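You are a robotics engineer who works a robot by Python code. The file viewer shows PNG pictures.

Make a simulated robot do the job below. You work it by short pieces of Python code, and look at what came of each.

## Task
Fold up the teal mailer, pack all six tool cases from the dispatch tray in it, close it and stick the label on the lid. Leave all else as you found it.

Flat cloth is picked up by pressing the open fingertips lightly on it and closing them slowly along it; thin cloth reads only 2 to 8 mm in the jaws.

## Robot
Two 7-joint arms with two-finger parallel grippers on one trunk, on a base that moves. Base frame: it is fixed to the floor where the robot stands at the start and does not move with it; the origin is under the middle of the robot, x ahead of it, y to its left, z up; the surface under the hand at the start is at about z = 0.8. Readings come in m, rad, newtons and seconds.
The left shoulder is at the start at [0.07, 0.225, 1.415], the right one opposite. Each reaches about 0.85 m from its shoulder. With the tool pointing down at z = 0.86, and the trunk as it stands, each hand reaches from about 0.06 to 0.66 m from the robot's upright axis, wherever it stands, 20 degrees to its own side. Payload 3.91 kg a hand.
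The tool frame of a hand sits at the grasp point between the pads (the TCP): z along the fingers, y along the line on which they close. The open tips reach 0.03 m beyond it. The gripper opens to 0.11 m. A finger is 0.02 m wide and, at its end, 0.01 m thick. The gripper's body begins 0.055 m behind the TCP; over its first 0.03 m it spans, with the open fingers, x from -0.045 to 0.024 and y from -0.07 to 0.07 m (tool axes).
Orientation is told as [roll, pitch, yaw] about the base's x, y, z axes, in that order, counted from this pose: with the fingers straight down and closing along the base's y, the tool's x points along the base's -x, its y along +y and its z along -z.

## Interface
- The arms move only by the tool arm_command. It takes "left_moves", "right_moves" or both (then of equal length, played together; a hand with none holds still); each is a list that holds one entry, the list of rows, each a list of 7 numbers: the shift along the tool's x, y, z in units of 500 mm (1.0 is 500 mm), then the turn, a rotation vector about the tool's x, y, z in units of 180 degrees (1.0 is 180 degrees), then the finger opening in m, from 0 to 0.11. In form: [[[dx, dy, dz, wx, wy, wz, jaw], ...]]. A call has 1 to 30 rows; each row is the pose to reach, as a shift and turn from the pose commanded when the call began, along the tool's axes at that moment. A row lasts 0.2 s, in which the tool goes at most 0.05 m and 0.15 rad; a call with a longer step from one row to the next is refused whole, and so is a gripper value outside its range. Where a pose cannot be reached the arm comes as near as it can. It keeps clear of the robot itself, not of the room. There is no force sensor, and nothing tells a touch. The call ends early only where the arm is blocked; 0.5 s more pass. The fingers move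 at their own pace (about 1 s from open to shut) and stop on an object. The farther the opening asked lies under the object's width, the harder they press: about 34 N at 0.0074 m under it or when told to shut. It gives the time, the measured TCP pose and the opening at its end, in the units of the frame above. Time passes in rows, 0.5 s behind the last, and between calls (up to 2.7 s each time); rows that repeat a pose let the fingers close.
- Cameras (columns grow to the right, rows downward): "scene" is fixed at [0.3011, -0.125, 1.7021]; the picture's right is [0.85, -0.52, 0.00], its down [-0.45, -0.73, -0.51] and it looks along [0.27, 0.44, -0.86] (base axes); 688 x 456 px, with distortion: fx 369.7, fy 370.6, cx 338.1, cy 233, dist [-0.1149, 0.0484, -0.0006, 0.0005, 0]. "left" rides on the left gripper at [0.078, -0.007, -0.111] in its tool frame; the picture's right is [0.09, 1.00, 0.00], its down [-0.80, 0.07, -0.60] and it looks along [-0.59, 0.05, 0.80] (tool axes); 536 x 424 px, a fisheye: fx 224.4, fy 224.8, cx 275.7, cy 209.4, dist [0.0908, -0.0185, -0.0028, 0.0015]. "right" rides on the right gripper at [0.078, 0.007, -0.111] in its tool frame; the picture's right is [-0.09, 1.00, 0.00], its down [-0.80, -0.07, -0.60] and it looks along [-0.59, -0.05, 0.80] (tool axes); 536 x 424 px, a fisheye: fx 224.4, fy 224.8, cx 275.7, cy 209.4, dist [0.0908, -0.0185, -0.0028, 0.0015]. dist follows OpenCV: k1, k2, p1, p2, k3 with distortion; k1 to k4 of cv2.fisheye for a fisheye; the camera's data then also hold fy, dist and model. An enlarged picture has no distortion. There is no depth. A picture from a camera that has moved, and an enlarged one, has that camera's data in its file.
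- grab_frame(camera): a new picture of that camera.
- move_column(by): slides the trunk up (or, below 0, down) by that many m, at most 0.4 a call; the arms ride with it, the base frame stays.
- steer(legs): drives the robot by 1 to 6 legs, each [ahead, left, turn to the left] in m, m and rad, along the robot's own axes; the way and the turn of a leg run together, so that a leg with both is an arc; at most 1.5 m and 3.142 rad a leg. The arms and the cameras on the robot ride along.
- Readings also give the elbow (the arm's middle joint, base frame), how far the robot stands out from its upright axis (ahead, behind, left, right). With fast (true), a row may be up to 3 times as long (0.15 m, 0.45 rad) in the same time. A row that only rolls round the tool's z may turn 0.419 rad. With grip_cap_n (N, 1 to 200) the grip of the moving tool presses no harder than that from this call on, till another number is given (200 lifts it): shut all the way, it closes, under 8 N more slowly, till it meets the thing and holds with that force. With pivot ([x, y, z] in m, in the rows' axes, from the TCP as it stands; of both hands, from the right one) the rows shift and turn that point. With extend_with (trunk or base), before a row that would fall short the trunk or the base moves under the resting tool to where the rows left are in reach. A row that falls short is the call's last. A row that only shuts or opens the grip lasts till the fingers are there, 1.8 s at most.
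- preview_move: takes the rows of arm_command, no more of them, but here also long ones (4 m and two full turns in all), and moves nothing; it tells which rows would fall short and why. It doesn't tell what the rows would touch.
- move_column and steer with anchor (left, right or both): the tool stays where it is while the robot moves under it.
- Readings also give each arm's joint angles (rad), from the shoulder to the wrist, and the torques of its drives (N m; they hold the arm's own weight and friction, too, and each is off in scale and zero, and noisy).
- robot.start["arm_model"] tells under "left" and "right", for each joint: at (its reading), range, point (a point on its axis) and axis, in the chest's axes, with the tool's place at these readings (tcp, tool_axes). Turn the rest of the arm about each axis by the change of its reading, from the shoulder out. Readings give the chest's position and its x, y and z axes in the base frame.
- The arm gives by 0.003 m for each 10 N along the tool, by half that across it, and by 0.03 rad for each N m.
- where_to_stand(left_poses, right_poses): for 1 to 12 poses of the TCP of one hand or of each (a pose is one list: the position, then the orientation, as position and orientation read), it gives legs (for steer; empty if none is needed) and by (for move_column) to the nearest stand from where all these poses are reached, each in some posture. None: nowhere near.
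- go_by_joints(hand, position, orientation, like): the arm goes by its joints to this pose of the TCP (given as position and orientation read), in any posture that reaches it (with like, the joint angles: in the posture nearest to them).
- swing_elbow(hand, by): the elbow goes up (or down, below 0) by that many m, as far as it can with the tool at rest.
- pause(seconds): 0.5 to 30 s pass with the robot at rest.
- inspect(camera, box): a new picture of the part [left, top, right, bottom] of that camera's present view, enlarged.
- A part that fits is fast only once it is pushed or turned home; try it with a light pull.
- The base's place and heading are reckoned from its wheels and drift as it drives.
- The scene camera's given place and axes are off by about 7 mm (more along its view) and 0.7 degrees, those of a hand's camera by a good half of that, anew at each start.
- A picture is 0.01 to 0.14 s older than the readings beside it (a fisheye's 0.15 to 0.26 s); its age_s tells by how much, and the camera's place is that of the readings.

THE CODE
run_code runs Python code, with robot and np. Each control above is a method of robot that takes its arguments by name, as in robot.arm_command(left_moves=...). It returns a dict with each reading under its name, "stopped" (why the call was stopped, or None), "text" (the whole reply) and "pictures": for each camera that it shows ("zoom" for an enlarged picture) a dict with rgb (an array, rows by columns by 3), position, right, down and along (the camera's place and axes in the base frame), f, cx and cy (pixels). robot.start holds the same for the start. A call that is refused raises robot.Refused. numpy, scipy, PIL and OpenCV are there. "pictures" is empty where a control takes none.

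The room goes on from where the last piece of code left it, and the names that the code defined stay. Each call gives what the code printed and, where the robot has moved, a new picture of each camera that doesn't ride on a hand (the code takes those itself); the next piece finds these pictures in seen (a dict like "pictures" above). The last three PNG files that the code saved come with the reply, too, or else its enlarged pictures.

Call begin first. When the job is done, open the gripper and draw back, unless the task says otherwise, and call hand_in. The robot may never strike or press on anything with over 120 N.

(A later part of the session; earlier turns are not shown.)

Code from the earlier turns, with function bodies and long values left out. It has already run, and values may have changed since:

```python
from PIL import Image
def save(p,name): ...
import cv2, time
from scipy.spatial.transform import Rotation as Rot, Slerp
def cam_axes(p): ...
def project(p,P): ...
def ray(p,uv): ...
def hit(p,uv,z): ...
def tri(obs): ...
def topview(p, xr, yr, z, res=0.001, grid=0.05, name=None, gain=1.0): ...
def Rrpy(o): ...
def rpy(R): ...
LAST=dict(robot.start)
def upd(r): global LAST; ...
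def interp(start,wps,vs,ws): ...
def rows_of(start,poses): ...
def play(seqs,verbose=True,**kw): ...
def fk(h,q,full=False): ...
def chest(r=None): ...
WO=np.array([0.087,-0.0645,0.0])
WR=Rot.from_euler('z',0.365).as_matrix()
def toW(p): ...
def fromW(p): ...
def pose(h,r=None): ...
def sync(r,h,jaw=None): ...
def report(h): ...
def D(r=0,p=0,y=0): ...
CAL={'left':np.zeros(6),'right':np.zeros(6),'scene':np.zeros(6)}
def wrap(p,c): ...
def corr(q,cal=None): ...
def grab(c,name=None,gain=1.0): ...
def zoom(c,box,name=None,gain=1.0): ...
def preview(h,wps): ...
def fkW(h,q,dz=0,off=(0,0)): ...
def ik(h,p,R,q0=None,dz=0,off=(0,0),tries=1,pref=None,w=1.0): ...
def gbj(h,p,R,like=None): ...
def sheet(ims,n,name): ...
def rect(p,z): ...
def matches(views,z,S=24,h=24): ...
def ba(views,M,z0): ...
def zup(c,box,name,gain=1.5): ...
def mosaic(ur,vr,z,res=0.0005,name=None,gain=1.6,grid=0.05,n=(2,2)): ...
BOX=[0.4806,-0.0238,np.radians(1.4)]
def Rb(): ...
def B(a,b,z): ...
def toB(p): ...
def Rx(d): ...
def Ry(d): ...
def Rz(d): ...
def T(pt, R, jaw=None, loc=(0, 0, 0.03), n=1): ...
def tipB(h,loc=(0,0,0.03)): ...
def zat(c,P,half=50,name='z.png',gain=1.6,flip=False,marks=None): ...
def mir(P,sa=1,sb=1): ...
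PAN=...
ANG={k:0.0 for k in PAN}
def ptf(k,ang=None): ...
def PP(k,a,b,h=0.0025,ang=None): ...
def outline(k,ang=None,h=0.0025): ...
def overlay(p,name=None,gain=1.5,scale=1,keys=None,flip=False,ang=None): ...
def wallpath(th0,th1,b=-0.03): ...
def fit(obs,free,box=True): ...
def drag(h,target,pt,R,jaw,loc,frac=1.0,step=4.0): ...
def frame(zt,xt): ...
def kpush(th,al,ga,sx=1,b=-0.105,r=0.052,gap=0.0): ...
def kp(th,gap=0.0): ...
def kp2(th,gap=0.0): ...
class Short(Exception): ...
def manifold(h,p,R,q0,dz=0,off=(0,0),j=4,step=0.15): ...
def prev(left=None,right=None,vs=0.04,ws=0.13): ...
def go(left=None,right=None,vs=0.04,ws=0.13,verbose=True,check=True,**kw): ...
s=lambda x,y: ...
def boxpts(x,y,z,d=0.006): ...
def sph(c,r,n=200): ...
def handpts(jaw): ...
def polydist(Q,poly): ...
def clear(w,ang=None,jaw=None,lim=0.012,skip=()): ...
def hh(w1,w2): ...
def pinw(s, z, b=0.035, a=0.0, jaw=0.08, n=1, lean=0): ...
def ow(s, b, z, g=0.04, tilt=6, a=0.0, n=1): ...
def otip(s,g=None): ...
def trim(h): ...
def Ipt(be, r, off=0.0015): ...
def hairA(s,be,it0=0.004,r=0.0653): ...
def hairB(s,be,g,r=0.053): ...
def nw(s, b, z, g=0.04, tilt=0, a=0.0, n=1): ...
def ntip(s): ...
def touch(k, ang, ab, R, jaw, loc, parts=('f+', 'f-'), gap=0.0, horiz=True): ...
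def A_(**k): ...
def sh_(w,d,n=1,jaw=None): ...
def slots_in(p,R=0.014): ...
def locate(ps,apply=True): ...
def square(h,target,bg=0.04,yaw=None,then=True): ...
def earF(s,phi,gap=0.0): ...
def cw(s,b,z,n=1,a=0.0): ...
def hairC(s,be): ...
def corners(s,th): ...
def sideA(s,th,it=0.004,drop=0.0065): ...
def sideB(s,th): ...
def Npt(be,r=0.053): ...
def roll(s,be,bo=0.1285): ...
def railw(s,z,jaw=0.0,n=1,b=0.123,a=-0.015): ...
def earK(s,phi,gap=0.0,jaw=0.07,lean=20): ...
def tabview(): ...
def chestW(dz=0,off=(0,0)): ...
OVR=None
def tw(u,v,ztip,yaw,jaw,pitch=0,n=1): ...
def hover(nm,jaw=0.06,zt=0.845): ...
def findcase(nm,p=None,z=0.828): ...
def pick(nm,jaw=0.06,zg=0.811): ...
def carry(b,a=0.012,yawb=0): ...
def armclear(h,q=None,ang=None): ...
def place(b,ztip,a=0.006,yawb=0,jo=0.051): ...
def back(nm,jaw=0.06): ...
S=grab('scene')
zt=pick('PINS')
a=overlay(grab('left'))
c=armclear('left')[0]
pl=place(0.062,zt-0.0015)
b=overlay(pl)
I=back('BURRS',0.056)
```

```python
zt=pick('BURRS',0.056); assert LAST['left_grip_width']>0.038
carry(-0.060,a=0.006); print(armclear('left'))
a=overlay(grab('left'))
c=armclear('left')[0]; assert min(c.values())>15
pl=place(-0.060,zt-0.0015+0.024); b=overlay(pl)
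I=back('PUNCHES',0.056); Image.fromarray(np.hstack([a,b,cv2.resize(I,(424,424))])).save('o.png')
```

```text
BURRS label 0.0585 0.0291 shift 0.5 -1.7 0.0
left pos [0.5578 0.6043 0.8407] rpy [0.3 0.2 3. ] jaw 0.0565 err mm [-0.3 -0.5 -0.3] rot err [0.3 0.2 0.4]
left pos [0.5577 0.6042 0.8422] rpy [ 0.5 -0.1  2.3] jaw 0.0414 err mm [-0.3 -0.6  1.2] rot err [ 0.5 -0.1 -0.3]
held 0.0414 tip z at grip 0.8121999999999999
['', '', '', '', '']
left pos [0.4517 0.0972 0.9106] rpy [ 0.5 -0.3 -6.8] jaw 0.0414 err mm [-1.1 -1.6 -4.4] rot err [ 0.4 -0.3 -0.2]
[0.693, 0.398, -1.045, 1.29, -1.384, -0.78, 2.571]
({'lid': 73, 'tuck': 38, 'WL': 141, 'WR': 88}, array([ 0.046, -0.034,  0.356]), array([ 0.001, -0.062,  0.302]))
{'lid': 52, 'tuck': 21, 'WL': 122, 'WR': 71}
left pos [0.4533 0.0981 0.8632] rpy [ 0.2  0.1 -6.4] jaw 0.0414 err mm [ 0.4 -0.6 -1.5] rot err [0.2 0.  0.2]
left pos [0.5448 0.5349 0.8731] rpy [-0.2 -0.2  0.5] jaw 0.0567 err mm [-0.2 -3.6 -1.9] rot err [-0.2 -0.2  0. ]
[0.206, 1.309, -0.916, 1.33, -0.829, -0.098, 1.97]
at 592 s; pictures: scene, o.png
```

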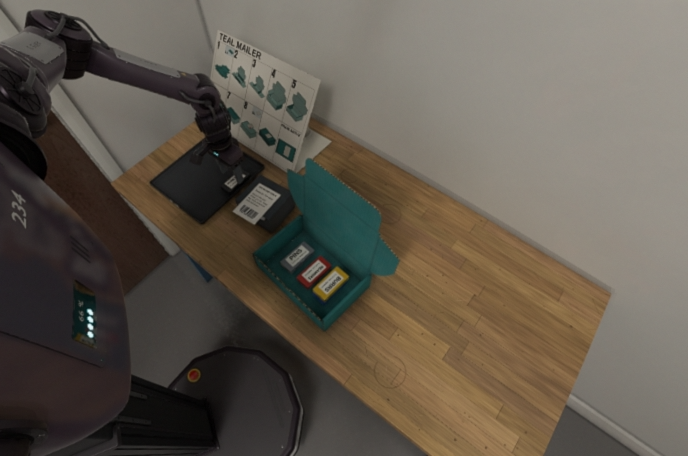

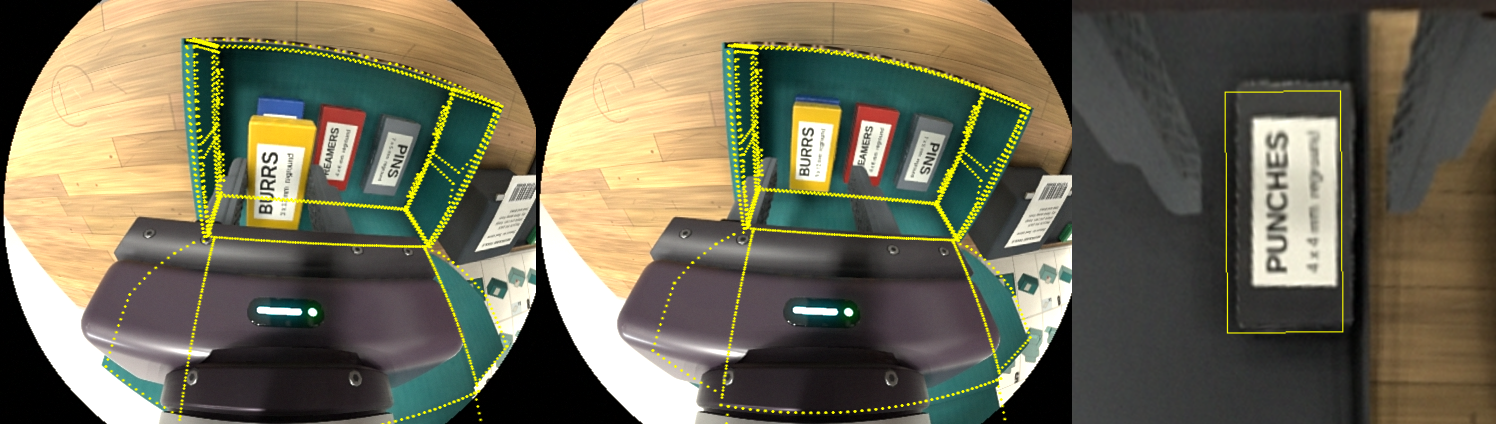

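```python
zt=pick('PUNCHES',0.056,0.817); assert LAST['left_grip_width']>0.038
carry(0.0,a=0.006); print(armclear('left'))
a=overlay(grab('left'))
c=armclear('left')[0]; assert min(c.values())>15
pl=place(0.0,zt-0.0015+0.023); b=overlay(pl)
I=back('TAPS',0.102); Image.fromarray(np.hstack([a,b,cv2.resize(I,(424,424))])).save('o.png'); grab('left','l.png',1.5);
```

```text
PUNCHES label 0.0588 0.0296 shift 3.8 -3.6 -0.5
left pos [0.5485 0.5357 0.8476] rpy [0.2 0.2 0.1] jaw 0.0567 err mm [-0.3  0.8  0.6] rot err [0.2 0.2 0.1]
left pos [0.5493 0.5374 0.8476] rpy [ 0.1  0.2 -0.1] jaw 0.0416 err mm [0.5 2.5 0.6] rot err [ 0.1  0.2 -0.1]
held 0.0416 tip z at grip 0.8176
['', '', '', '', '']
left pos [0.4602 0.1608 0.9153] rpy [ 0.2  0.  -6.8] jaw 0.0416 err mm [0.5 2.5 0.3] rot err [ 0.2 -0.  -0.2]
[0.648, 0.599, -1.054, 1.473, -1.367, -0.709, 2.574]
({'lid': 75, 'tuck': 43, 'WL': 119, 'WR': 124}, array([0.043, 0.028, 0.364]), array([0.003, 0.002, 0.307]))
{'lid': 54, 'tuck': 25, 'WL': 96, 'WR': 108}
left pos [0.4576 0.159  0.8709] rpy [-0.3  0.  -6.1] jaw 0.0416 err mm [-2.1  0.7  1.8] rot err [-0.3  0.   0.5]
left pos [0.6125 0.6943 0.8737] rpy [-0.6 -0.1  1.3] jaw 0.1016 err mm [-5.5  2.3 -1.3] rot err [-0.6 -0.1  0.3]
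[0.679, 0.99, -1.508, 0.241, -0.869, 0.522, 1.543]
at 612 s; pictures: scene, o.png, l.png
```

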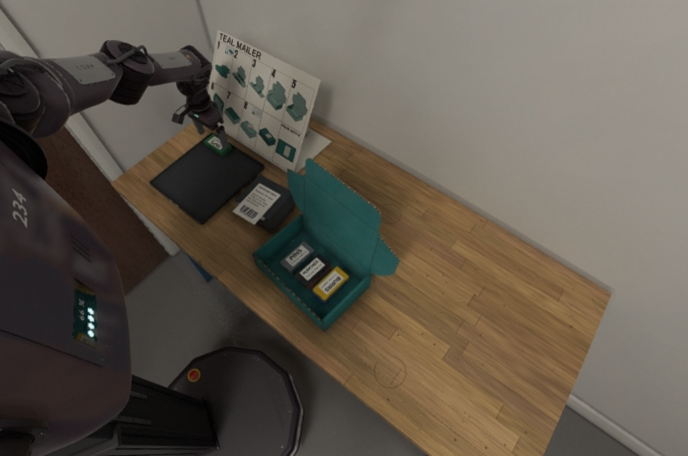

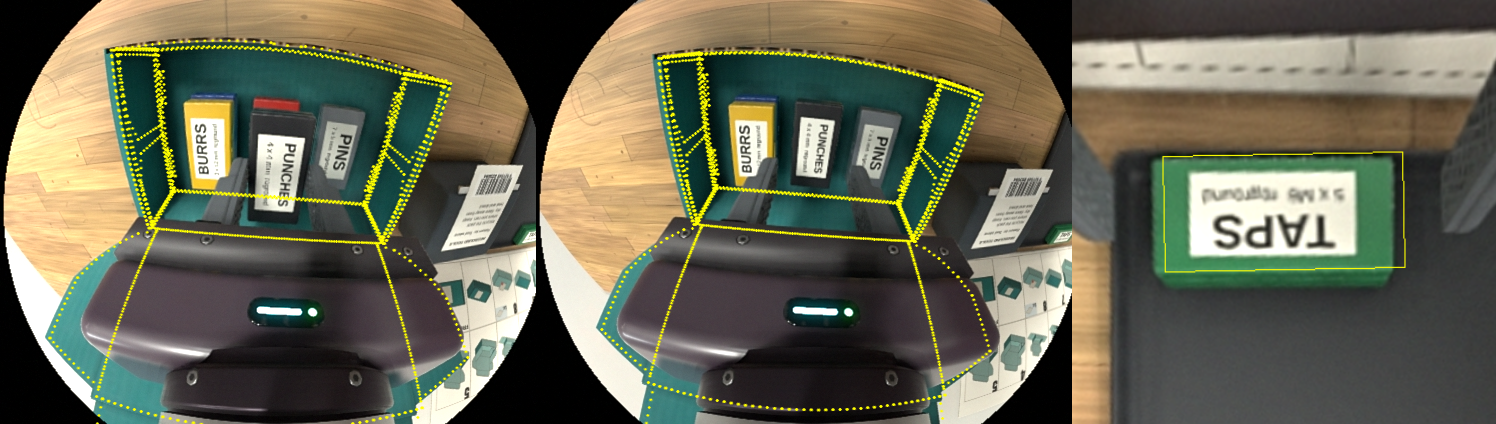

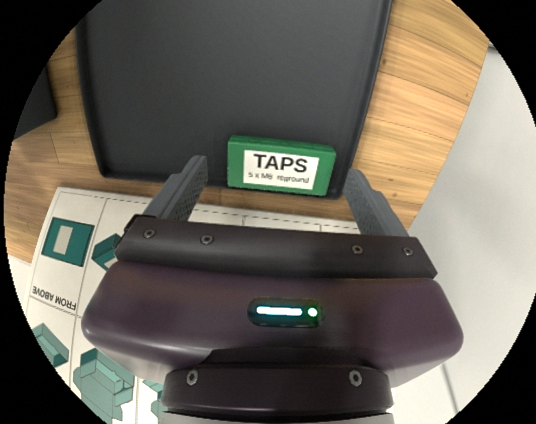

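```python
r=upd(robot.move_column(by=-0.045,anchor='left')); print(r['stopped'],r['chest position'],r['left_joint angles'])
for h in ('left','right'): sync(LAST,h)
zt=pick('TAPS',0.102,0.817); assert LAST['left_grip_width']>0.08
go(left=[tw(0.52,0.62,0.90,-20,0.0,-4)])
r=upd(robot.move_column(by=0.045,anchor='left')); print(r['stopped'],r['chest position'],r['left_joint angles'])
for h in ('left','right'): sync(LAST,h)
carry(0.062,a=0.005,yawb=-90); print(armclear('left'),LAST['left_grip_width'])
print(clear(tw(*B(0.005,0.062,0)[:2],0.839,np.degrees(BOX[2])-90,0.096)))
overlay(grab('left'),'o.png',scale=1.4);
```

```text
None [0.0165, 0.1543, 1.3782] [0.581, 1.234, -1.196, 0.616, -0.981, 0.284, 1.522]
TAPS label 0.058 0.0292 shift -0.6 2.6 -1.0
left pos [0.6187 0.6934 0.8479] rpy [ 0.2 -0.1 -0.3] jaw 0.1016 err mm [ 1.3 -1.2  0.9] rot err [ 0.2 -0.1 -0.3]
left pos [0.6182 0.695  0.8491] rpy [ 0.2 -0.  -0.3] jaw 0.0874 err mm [0.8 0.4 2.1] rot err [ 0.2 -0.  -0.3]
held 0.0874 tip z at grip 0.8190999999999999
left pos [0.5167 0.6196 0.9294] rpy [  1.4  -3.9 -20.1] jaw 0.0874 err mm [-1.2 -0.4 -0.5] rot err [-0.  -0.1 -0. ]
None [0.0142, 0.1558, 1.4185] [0.318, 1.66, -1.3, 1.552, -0.525, 0.066, 1.71]
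['', '', '', '', '']
left pos [0.4655 0.2214 0.915 ] rpy [  0.1   0.1 -96.7] jaw 0.0874 err mm [-0.4  1.4  0. ] rot err [ 0.1 -0.1 -0.1]
[0.609, 0.794, -1.08, 1.613, -1.292, -0.627, 0.965]
({'lid': 76, 'tuck': 49, 'WL': 90, 'WR': 170}, array([0.037, 0.087, 0.367]), array([0.001, 0.062, 0.306])) 0.0874
at 627 s; pictures: scene, o.png
```

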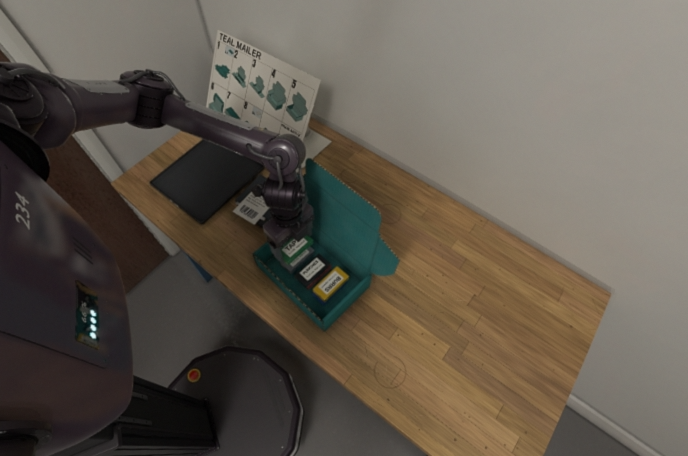

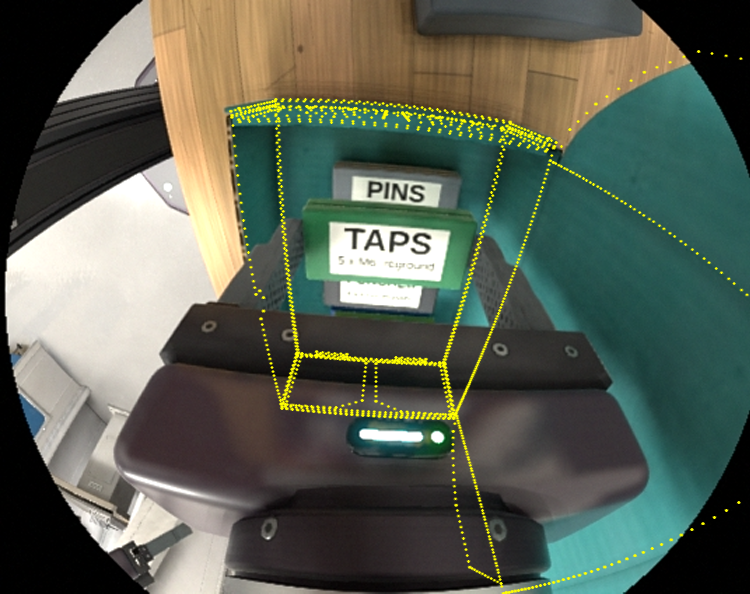

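```python
pl=place(0.062,zt-0.0015+0.023,a=0.006,yawb=-90,jo=0.097)
P=B(-0.02,0.0,0); go(left=[tw(P[0],P[1],0.91,-20,0.097,-8)]); robot.pause(seconds=0.5)
pl=grab('left'); overlay(pl,'o.png',scale=1.5)
Zb=zoom('left',[120,10,440,230]); 
I=topview(Zb,(0.34,0.57),(0.01,0.31),0.851,res=0.0004,gain=1.6,name='top.png')
```

```text
{'lid': 56, 'tuck': 31, 'WL': 70, 'WR': 156}
left pos [0.4662 0.2189 0.8723] rpy [  0.1   0.1 -96.6] jaw 0.0874 err mm [-0.7 -1.   1.7] rot err [ 0.1 -0.1 -0. ]
left pos [0.4291 0.1628 0.9413] rpy [  2.9  -7.3 -19.9] jaw 0.0972 err mm [-0.7  1.5  1.6] rot err [0.2 0.2 0.3]
at 636 s; pictures: scene, o.png, top.png
```

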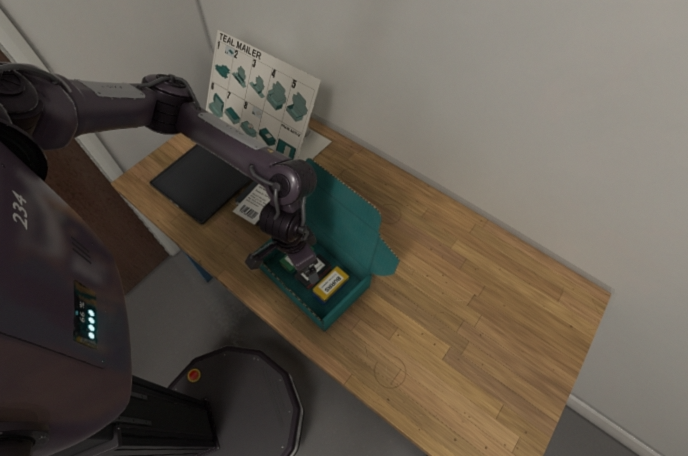

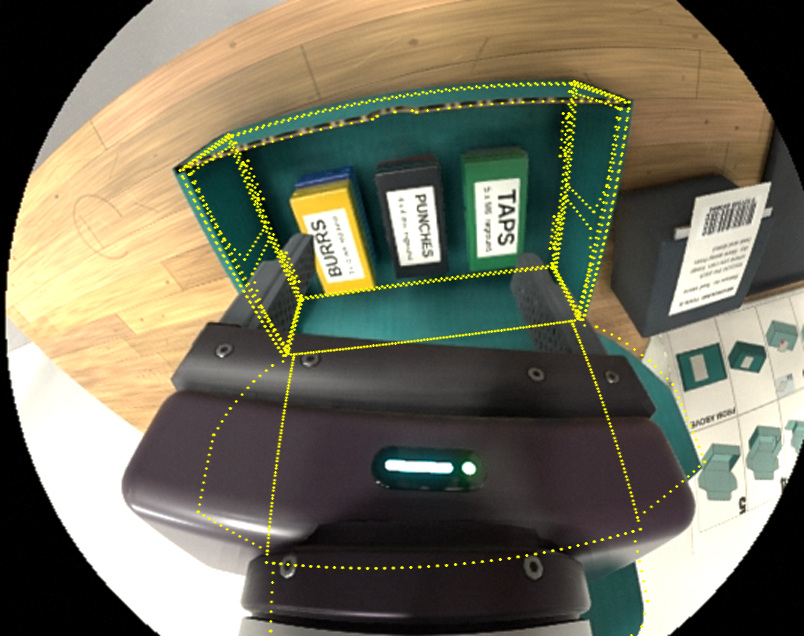

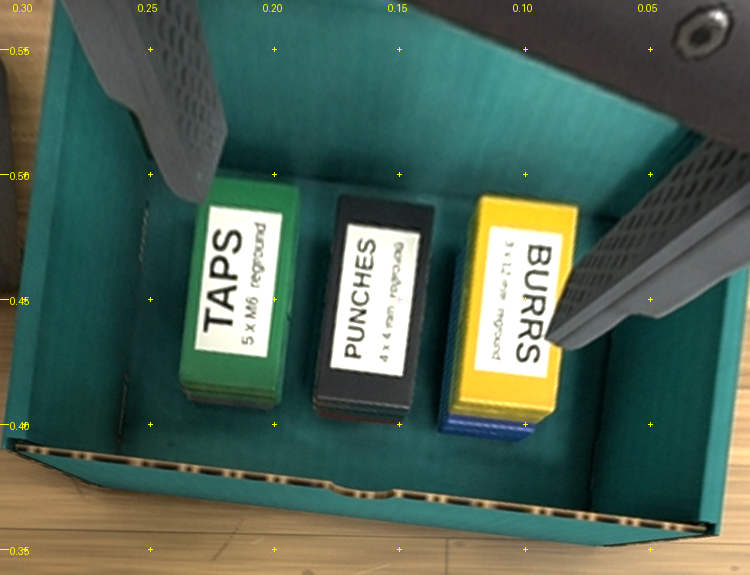

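```python
print(PAN); print(ANG); print(BOX); print(CAL)
p=grab('scene','o.png')
```

```text
{'base': (None, None, None, [(-0.082, -0.1265), (0.082, -0.1265), (0.082, 0.1265), (-0.082, 0.1265)]), 'F': ('base', (-0.082, 0), (0, 1, 0), [(-0.082, -0.1232), (-0.1525, -0.1232), (-0.1525, -0.011), (-0.146, -0.009), (-0.142, 0), (-0.146, 0.009), (-0.1525, 0.011), (-0.1525, 0.1232), (-0.082, 0.1232)]), 'K': ('base', (0.082, 0), (0, -1, 0), [(0.082, -0.1232), (0.153, -0.1232), (0.153, 0.1232), (0.082, 0.1232)]), 'lid': ('K', (0.153, 0), (0, -1, 0), [(0.153, -0.1152), (0.3125, -0.1152), (0.3125, 0.1152), (0.153, 0.1152)]), 'tuck': ('lid', (0.3125, 0), (0, -1, 0), [(0.3125, -0.11), (0.356, -0.11), (0.37, -0.104), (0.3765, -0.09), (0.3765, 0.09), (0.37, 0.104), (0.356, 0.11), (0.3125, 0.11)]), 'eFL': ('F', (0, 0.1232), (1, 0, 0), [(-0.085, 0.1232), (-0.085, 0.197), (-0.088, 0.2), (-0.136, 0.2), (-0.147, 0.176), (-0.1505, 0.1232)]), 'eKL': ('K', (0, 0.1232), (1, 0, 0), [(0.085, 0.1232), (0.085, 0.197), (0.088, 0.2), (0.136, 0.2), (0.147, 0.176), (0.1505, 0.1232)]), 'SL': ('base', (0, 0.1265), (1, 0, 0), [(-0.083, 0.1265), (-0.083, 0.1975), (0.083, 0.1975), (0.083, 0.1265)]), 'PL': ('SL', (0, 0.1975), (1, 0, 0), [(-0.079, 0.1975), (-0.079, 0.2045), (0.079, 0.2045), (0.079, 0.1975)]), 'IL': ('PL', (0, 0.2045), (1, 0, 0), [(-0.079, 0.2045), (-0.076, 0.273), (-0.058, 0.273), (-0.056, 0.2755), (-0.031, 0.2755), (-0.029, 0.273), (0.029, 0.273), (0.031, 0.2755), (0.056, 0.2755), (0.058, 0.273), (0.076, 0.273), (0.079, 0.2045)]), 'WL': ('lid', (0, 0.1152), (1, 0, 0), [(0.156, 0.1152), (0.162, 0.134), (0.176, 0.149), (0.2, 0.166), (0.223, 0.1765), (0.284, 0.1765), (0.305, 0.1152)]), 'eFR': ('F', (0, -0.1232), (-1, 0, 0), [(-0.085, -0.1232), (-0.085, -0.197), (-0.088, -0.2), (-0.136, -0.2), (-0.147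, -0.176), (-0.1505, -0.1232)]), 'eKR': ('K', (0, -0.1232), (-1, 0, 0), [(0.085, -0.1232), (0.085, -0.197), (0.088, -0.2), (0.136, -0.2), (0.147, -0.176), (0.1505, -0.1232)]), 'SR': ('base', (0, -0.1265), (-1, 0, 0), [(-0.083, -0.1265), (-0.083, -0.1975), (0.083, -0.1975), (0.083, -0.1265)]), 'PR': ('SR', (0, -0.1975), (-1, 0, 0), [(-0.079, -0.1975), (-0.079, -0.2045), (0.079, -0.2045), (0.079, -0.1975)]), 'IR': ('PR', (0, -0.2045), (-1, 0, 0), [(-0.079, -0.2045), (-0.076, -0.273), (-0.058, -0.273), (-0.056, -0.2755), (-0.031, -0.2755), (-0.029, -0.273), (0.029, -0.273), (0.031, -0.2755), (0.056, -0.2755), (0.058, -0.273), (0.076, -0.273), (0.079, -0.2045)]), 'WR': ('lid', (0, -0.1152), (-1, 0, 0), [(0.156, -0.1152), (0.162, -0.134), (0.176, -0.149), (0.2, -0.166), (0.223, -0.1765), (0.284, -0.1765), (0.305, -0.1152)])}
{'base': 0.0, 'F': 88.44886554186064, 'K': 88.50199238746768, 'lid': -4.469781939434455, 'tuck': 0.0, 'eFL': 90, 'eKL': 90, 'SL': 90, 'PL': 90, 'IL': 90, 'WL': 0.0, 'eFR': 90, 'eKR': 90, 'SR': 90, 'PR': 90, 'IR': 90, 'WR': 0.0}
[0.4538, 0.159, np.float64(-0.11519173063162574)]
{'left': array([-0.0018, -0.0026, -0.0057,  0.0026, -0.0065, -0.004 ]), 'right': array([ 0.0008, -0.0035, -0.0083,  0.0037,  0.0003, -0.0059]), 'scene': array([ 0.0037,  0.002 , -0.0063, -0.0082,  0.0038,  0.0035])}
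at 636 s; pictures: o.png
```

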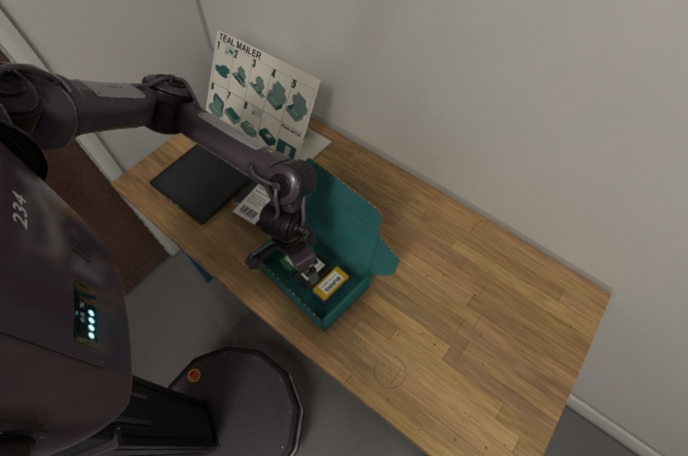

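View card.png

```text
The path card.png is not an absolute path, it should start with `/`. Maybe you meant /card.png?
```

```python
import os
print(os.getcwd())
for n in ['card.png','c2.png','c3.png']:
    im=Image.open(n); print(n,im.size)
Image.open('card.png').save('z1.png'); Image.open('c2.png').save('z2.png'); Image.open('c3.png').save('z3.png')
```

```text
/workdir/runs/start0
card.png (688, 452)
c2.png (688, 452)
c3.png (688, 452)
at 636 s; pictures: z1.png, z2.png, z3.png
```

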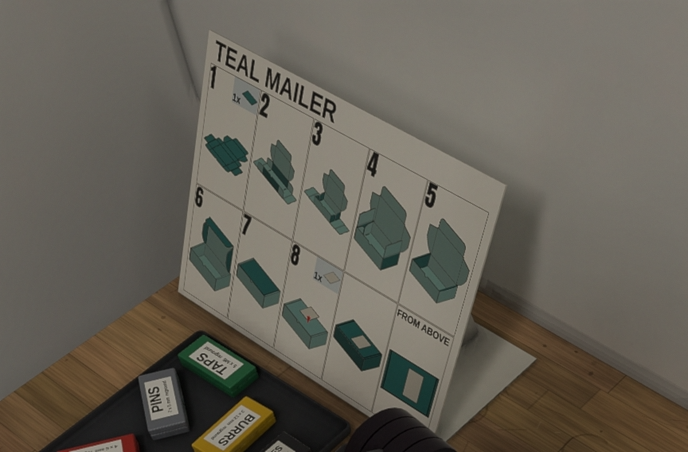

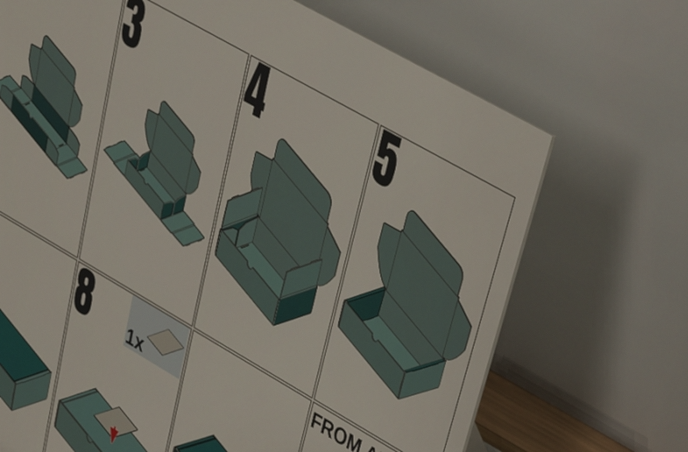

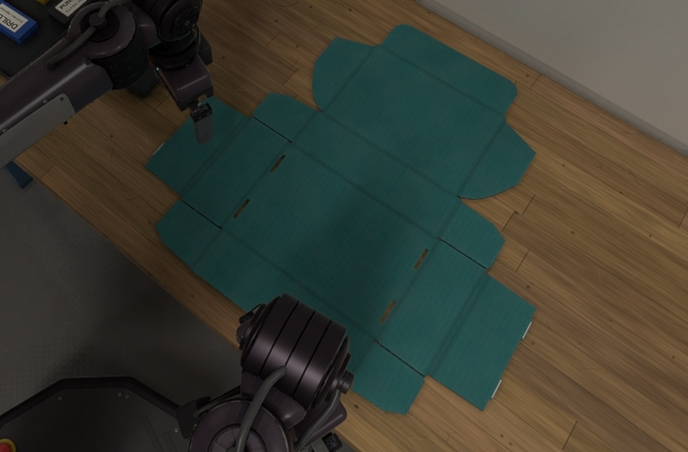

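```python
print(WO,np.degrees(Rot.from_matrix(WR).as_euler('xyz')),OVR)
go(left=[tw(0.36,0.22,0.93,-20,0.06,-20),tw(0.28,0.33,0.95,-15,0.06,-35)])
def standW():
    x,y,h=LAST['robot x, y, heading']; p=toW([x,y,0]); return p[0],p[1],h-Rot.from_matrix(WR).as_euler('xyz')[2]
def drive(u,v,hd,**kw):
    u0,v0,h0=standW(); dh=np.radians(hd)-h0; legs=[]
    if abs(dh)>0.005: legs.append([0,0,float(dh)])
    d=Rz(-hd)@np.array([u-u0,v-v0,0])
    if np.linalg.norm(d)>0.003: legs.append([float(d[0]),float(d[1]),0])
    r=upd(robot.steer(legs=legs,**kw)); print(legs,r['stopped'])
    sync(LAST,'left'); sync(LAST,'right'); s_=standW(); print('stand',round(s_[0],3),round(s_[1],3),round(np.degrees(s_[2]),1)); report('left'); report('right')
print(standW())
drive(-0.07,0.03,0)
```

```text
[ 0.087  -0.0645  0.    ] [ 0.     0.    20.913] None
PREVIEW 7 left hand would fall short: row 3, 4, 5 (row 3: joint 5, 7 at its end (1 is at the shoulder); short by 0.01 m and 0.017 rad; another posture of the arm reaches the last pose; with extend_with the robot looks for a place from which the rows are in reach)
Traceback (most recent call last):
  File "code126", line 2, in <module>
    go(left=[tw(0.36,0.22,0.93,-20,0.06,-20),tw(0.28,0.33,0.95,-15,0.06,-35)])
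    ~~^^^^^^^^^^^^^^^^^^^^^^^^^^^^^^^^^^^^^^^^^^^^^^^^^^^^^^^^^^^^^^^^^^^^^^^^
  File "code47", line 14, in go
    if not ok: print('PREVIEW',n,t); raise Short()
                                     ^^^^^^^^^^^^^
Short
at 636 s; pictures: scene
```

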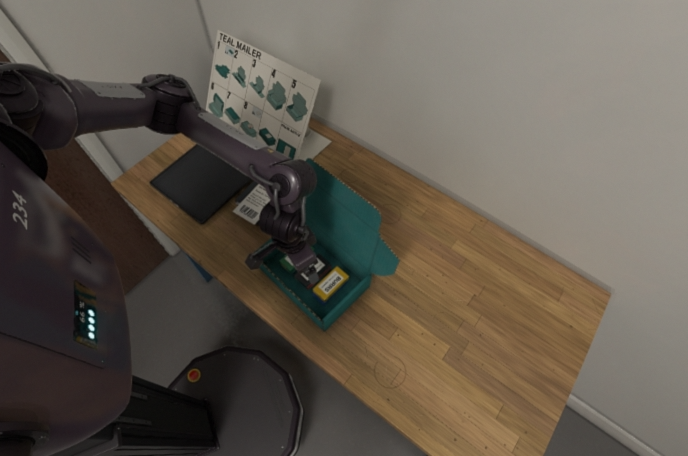

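```python
def standW():
    x,y,h=LAST['robot x, y, heading']; p=toW([x,y,0]); return p[0],p[1],h-Rot.from_matrix(WR).as_euler('xyz')[2]
def drive(u,v,hd,**kw):
    u0,v0,h0=standW(); dh=np.radians(hd)-h0; legs=[]
    if abs(dh)>0.005: legs.append([0,0,float(dh)])
    d=Rz(-hd)@np.array([u-u0,v-v0,0])
    if np.linalg.norm(d)>0.003: legs.append([float(d[0]),float(d[1]),0])
    r=upd(robot.steer(legs=legs,**kw)); print(legs,r['stopped'])
    sync(LAST,'left'); sync(LAST,'right'); s_=standW(); print('stand',round(s_[0],3),round(s_[1],3),round(np.degrees(s_[2]),1)); report('left'); report('right')
for w in ([tw(0.37,0.20,0.915,-50,0.05,-15),tw(0.30,0.30,0.915,-90,0.04,-20)],[tw(0.37,0.20,0.915,-50,0.05,-20),tw(0.32,0.27,0.915,-70,0.04,-30)]):
    ok,t,n=prev(left=w); print(ok,t,[clear(x) for x in w])
    if ok: go(left=w); break
print(standW())
```

```text
True every row is in reach ['', '']
left pos [0.29   0.301  0.9444] rpy [ 19.7   0.  -89.7] jaw 0.0404 err mm [0.3 1.  1.2] rot err [-0.   0.3  0.3]
(np.float64(0.010780555073790854), np.float64(0.22936135165345742), np.float64(-0.518))
at 638 s; pictures: scene
```

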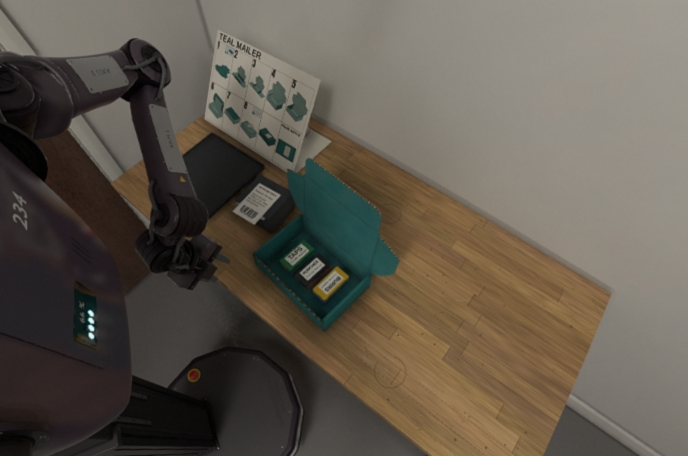

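```python
drive(-0.07,0.03,0)
p=grab('scene'); overlay(p,'o.png',1.3,2)
zat('scene',np.array([0.5,0.39,0.87]),45,'z1.png',1.4)
zat('scene',np.array([0.70,0.55,0.90]),50,'z2.png',1.4)
```

```text
[[0, 0, 0.518], [-0.08078055507379087, -0.19936135165345742, 0]] None
stand -0.079 0.021 -1.0
left pos [0.1345 0.2226 0.9444] rpy [ 19.7   0.  -60.7] jaw 0.0404 err mm [0. 0. 0.] rot err [0. 0. 0.]
right pos [ 0.2283 -0.3072  0.9801] rpy [ -0.2 -40.1 -11.1] jaw 0.0799 err mm [0. 0. 0.] rot err [0. 0. 0.]
at 642 s; pictures: scene, o.png, z1.png, z2.png
```

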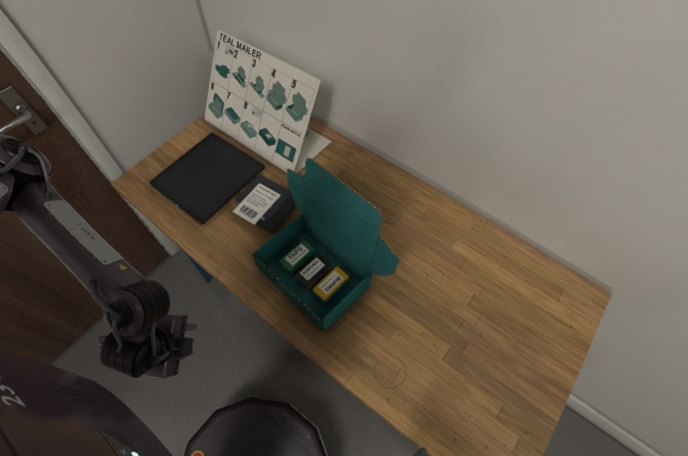

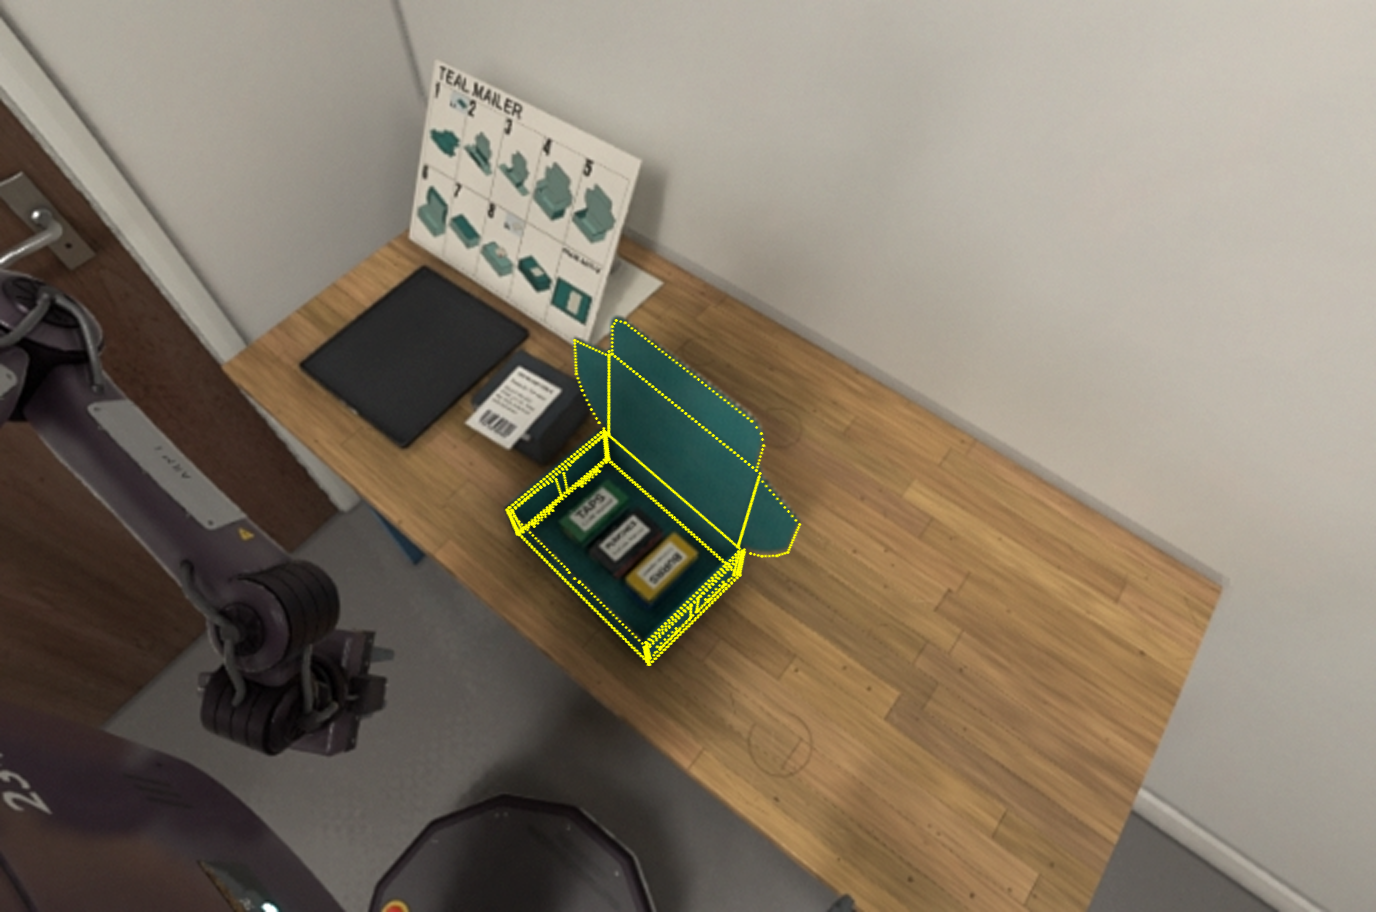

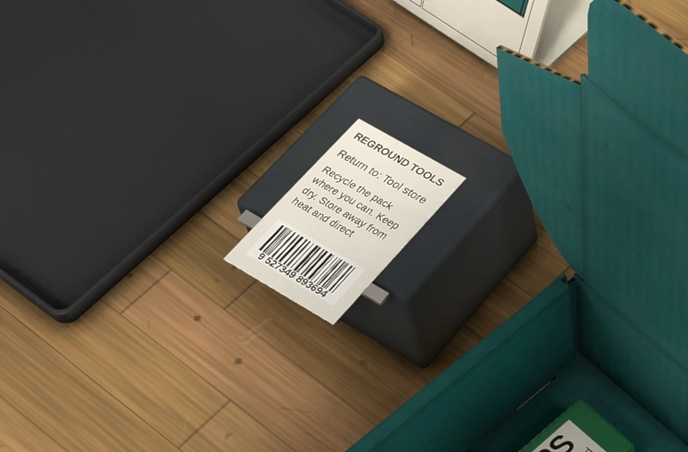

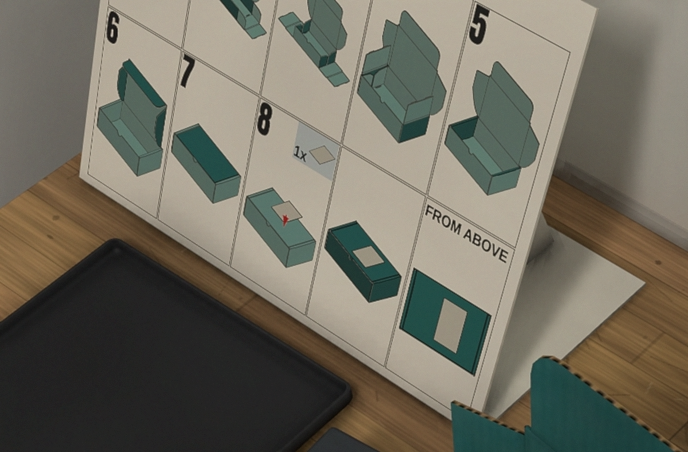

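```python
Z=zoom('scene',[265,125,305,170]); Image.fromarray(np.clip(Z['rgb']*1.5,0,255).astype(np.uint8)).save('z1.png'); print(Z['rgb'].shape)
w=[tw(0.25,0.24,0.92,-80,0.04,-15),T((-0.082,0.05,0.11),D(0,0,-90),0.04)]
go(left=w)
pl=grab('left'); overlay(pl,'l.png',1.6,2)
```

```text
(452, 688, 3)
left pos [0.3791 0.2169 0.9404] rpy [ -0.1   0.  -96.4] jaw 0.0404 err mm [ 1.  -1.2  0.4] rot err [0.  0.1 0.2]
at 645 s; pictures: scene, z1.png, l.png
```

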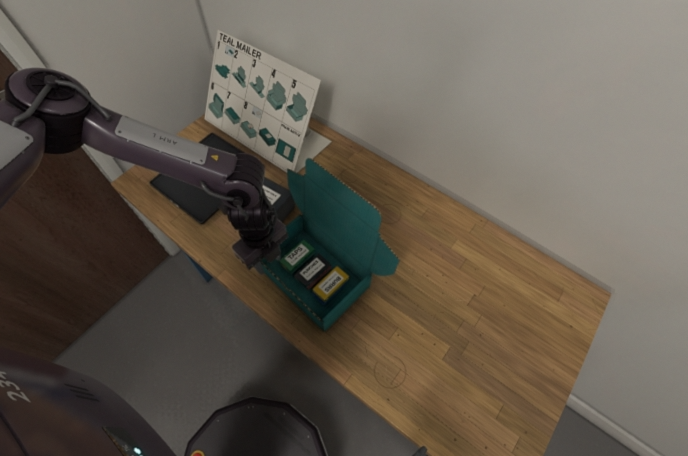

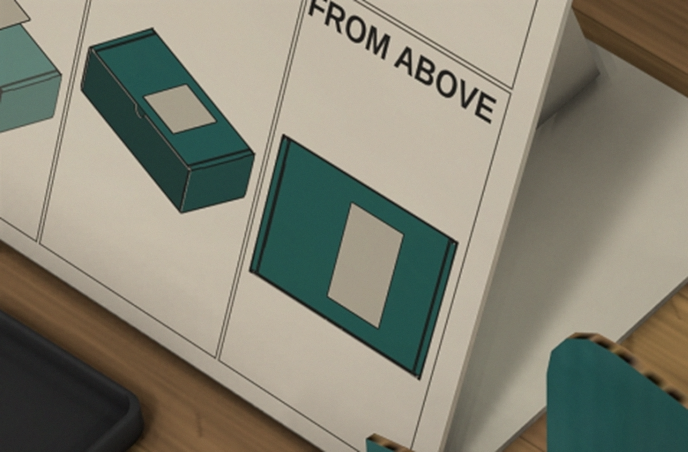

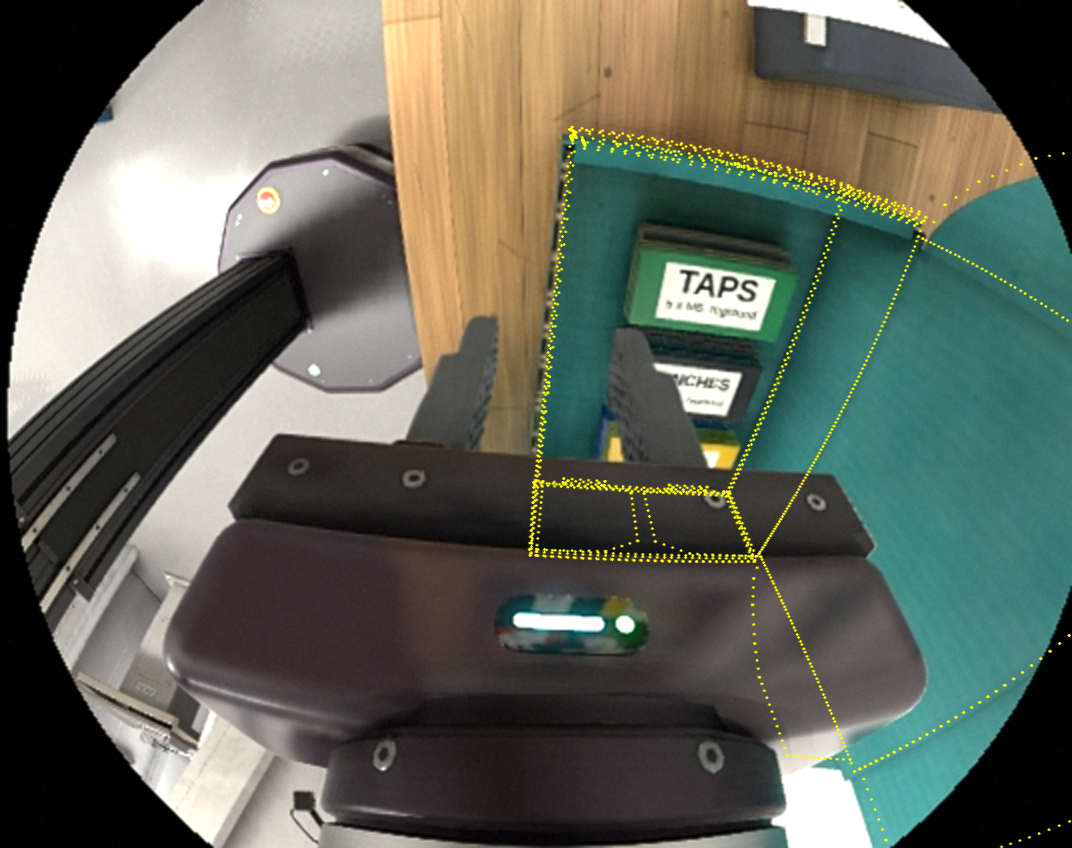

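```python
H=cv2.getPerspectiveTransform(np.float32([(284,135),(458,242),(420,379),(250,272)]),np.float32([(0.085,0.129),(0.085,-0.129),(-0.085,-0.129),(-0.085,0.129)]))
print(cv2.perspectiveTransform(np.float32([[(352,202),(404,235),(379,328),(328,296)]]),H).round(4))
print([toB(hit(pl,np.array(q)/2,0.851)[0]).round(3) for q in [(640,240),(627,308),(795,272),(778,342)]])
BOX[0]-=0.002; BOX[1]-=0.002
Rg_=D(0,0,-90)
go(left=[T((-0.082,0.05,0.04),Rg_,0.028)],vs=0.025)
go(left=[T((-0.082,0.05,0.04),Rg_,0.012,n=3),(None,None,0.0,5)],grip_cap_n=25)
def drag2(h,target,pt,R,jaw,loc,stp=0.008):
    b0=np.array(BOX); b1=np.array(target); n=int(max(abs(np.degrees(b1[2]-b0[2]))/2,np.linalg.norm(b1[:2]-b0[:2])/stp,1))+1; w=[]
    for i in range(1,n+1):
        t=i/n; t=t*t*(3-2*t); BOX[:]=[float(x) for x in b0+(b1-b0)*t]; w.append(T(pt,R,jaw,loc))
    return go(**{h:w})
drag2('left',[0.415,0.013,np.radians(-1)],(-0.082,0.05,0.0405),Rg_,0.0,(0,0,0.03))
go(left=[(None,None,0.028,4),T((-0.082,0.05,0.11),Rg_,0.028)])
pl=grab('left'); overlay(pl,'l.png',1.4,2)
p=grab('scene'); overlay(p,'o.png',1.3,2)
```

```text
[[[ 0.0585  0.0188]
  [ 0.0576 -0.0587]
  [-0.0578 -0.0588]
  [-0.0578  0.0182]]]
[array([-0.047,  0.081,  0.051]), array([-0.047,  0.047,  0.051]), array([0.035, 0.078, 0.051]), array([0.04 , 0.039, 0.051])]
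left pos [0.3766 0.2161 0.8702] rpy [  0.2   0.1 -96.3] jaw 0.0282 err mm [ 0.6 -0.   0.2] rot err [ 0.1 -0.2  0.3]
left pos [0.3766 0.2161 0.8705] rpy [  0.2   0.  -96.9] jaw 0.0027 err mm [ 0.6 -0.   0.5] rot err [-0.  -0.2 -0.3]
left pos [0.3349 0.0667 0.8709] rpy [  0.3   0.1 -90.8] jaw 0.0027 err mm [1.  2.2 0.4] rot err [ 0.1 -0.3  0.2]
left pos [0.3357 0.0649 0.9392] rpy [  0.1   0.1 -91.1] jaw 0.0275 err mm [ 1.8  0.4 -0.8] rot err [ 0.1 -0.1 -0.1]
at 656 s; pictures: scene, l.png, o.png
```

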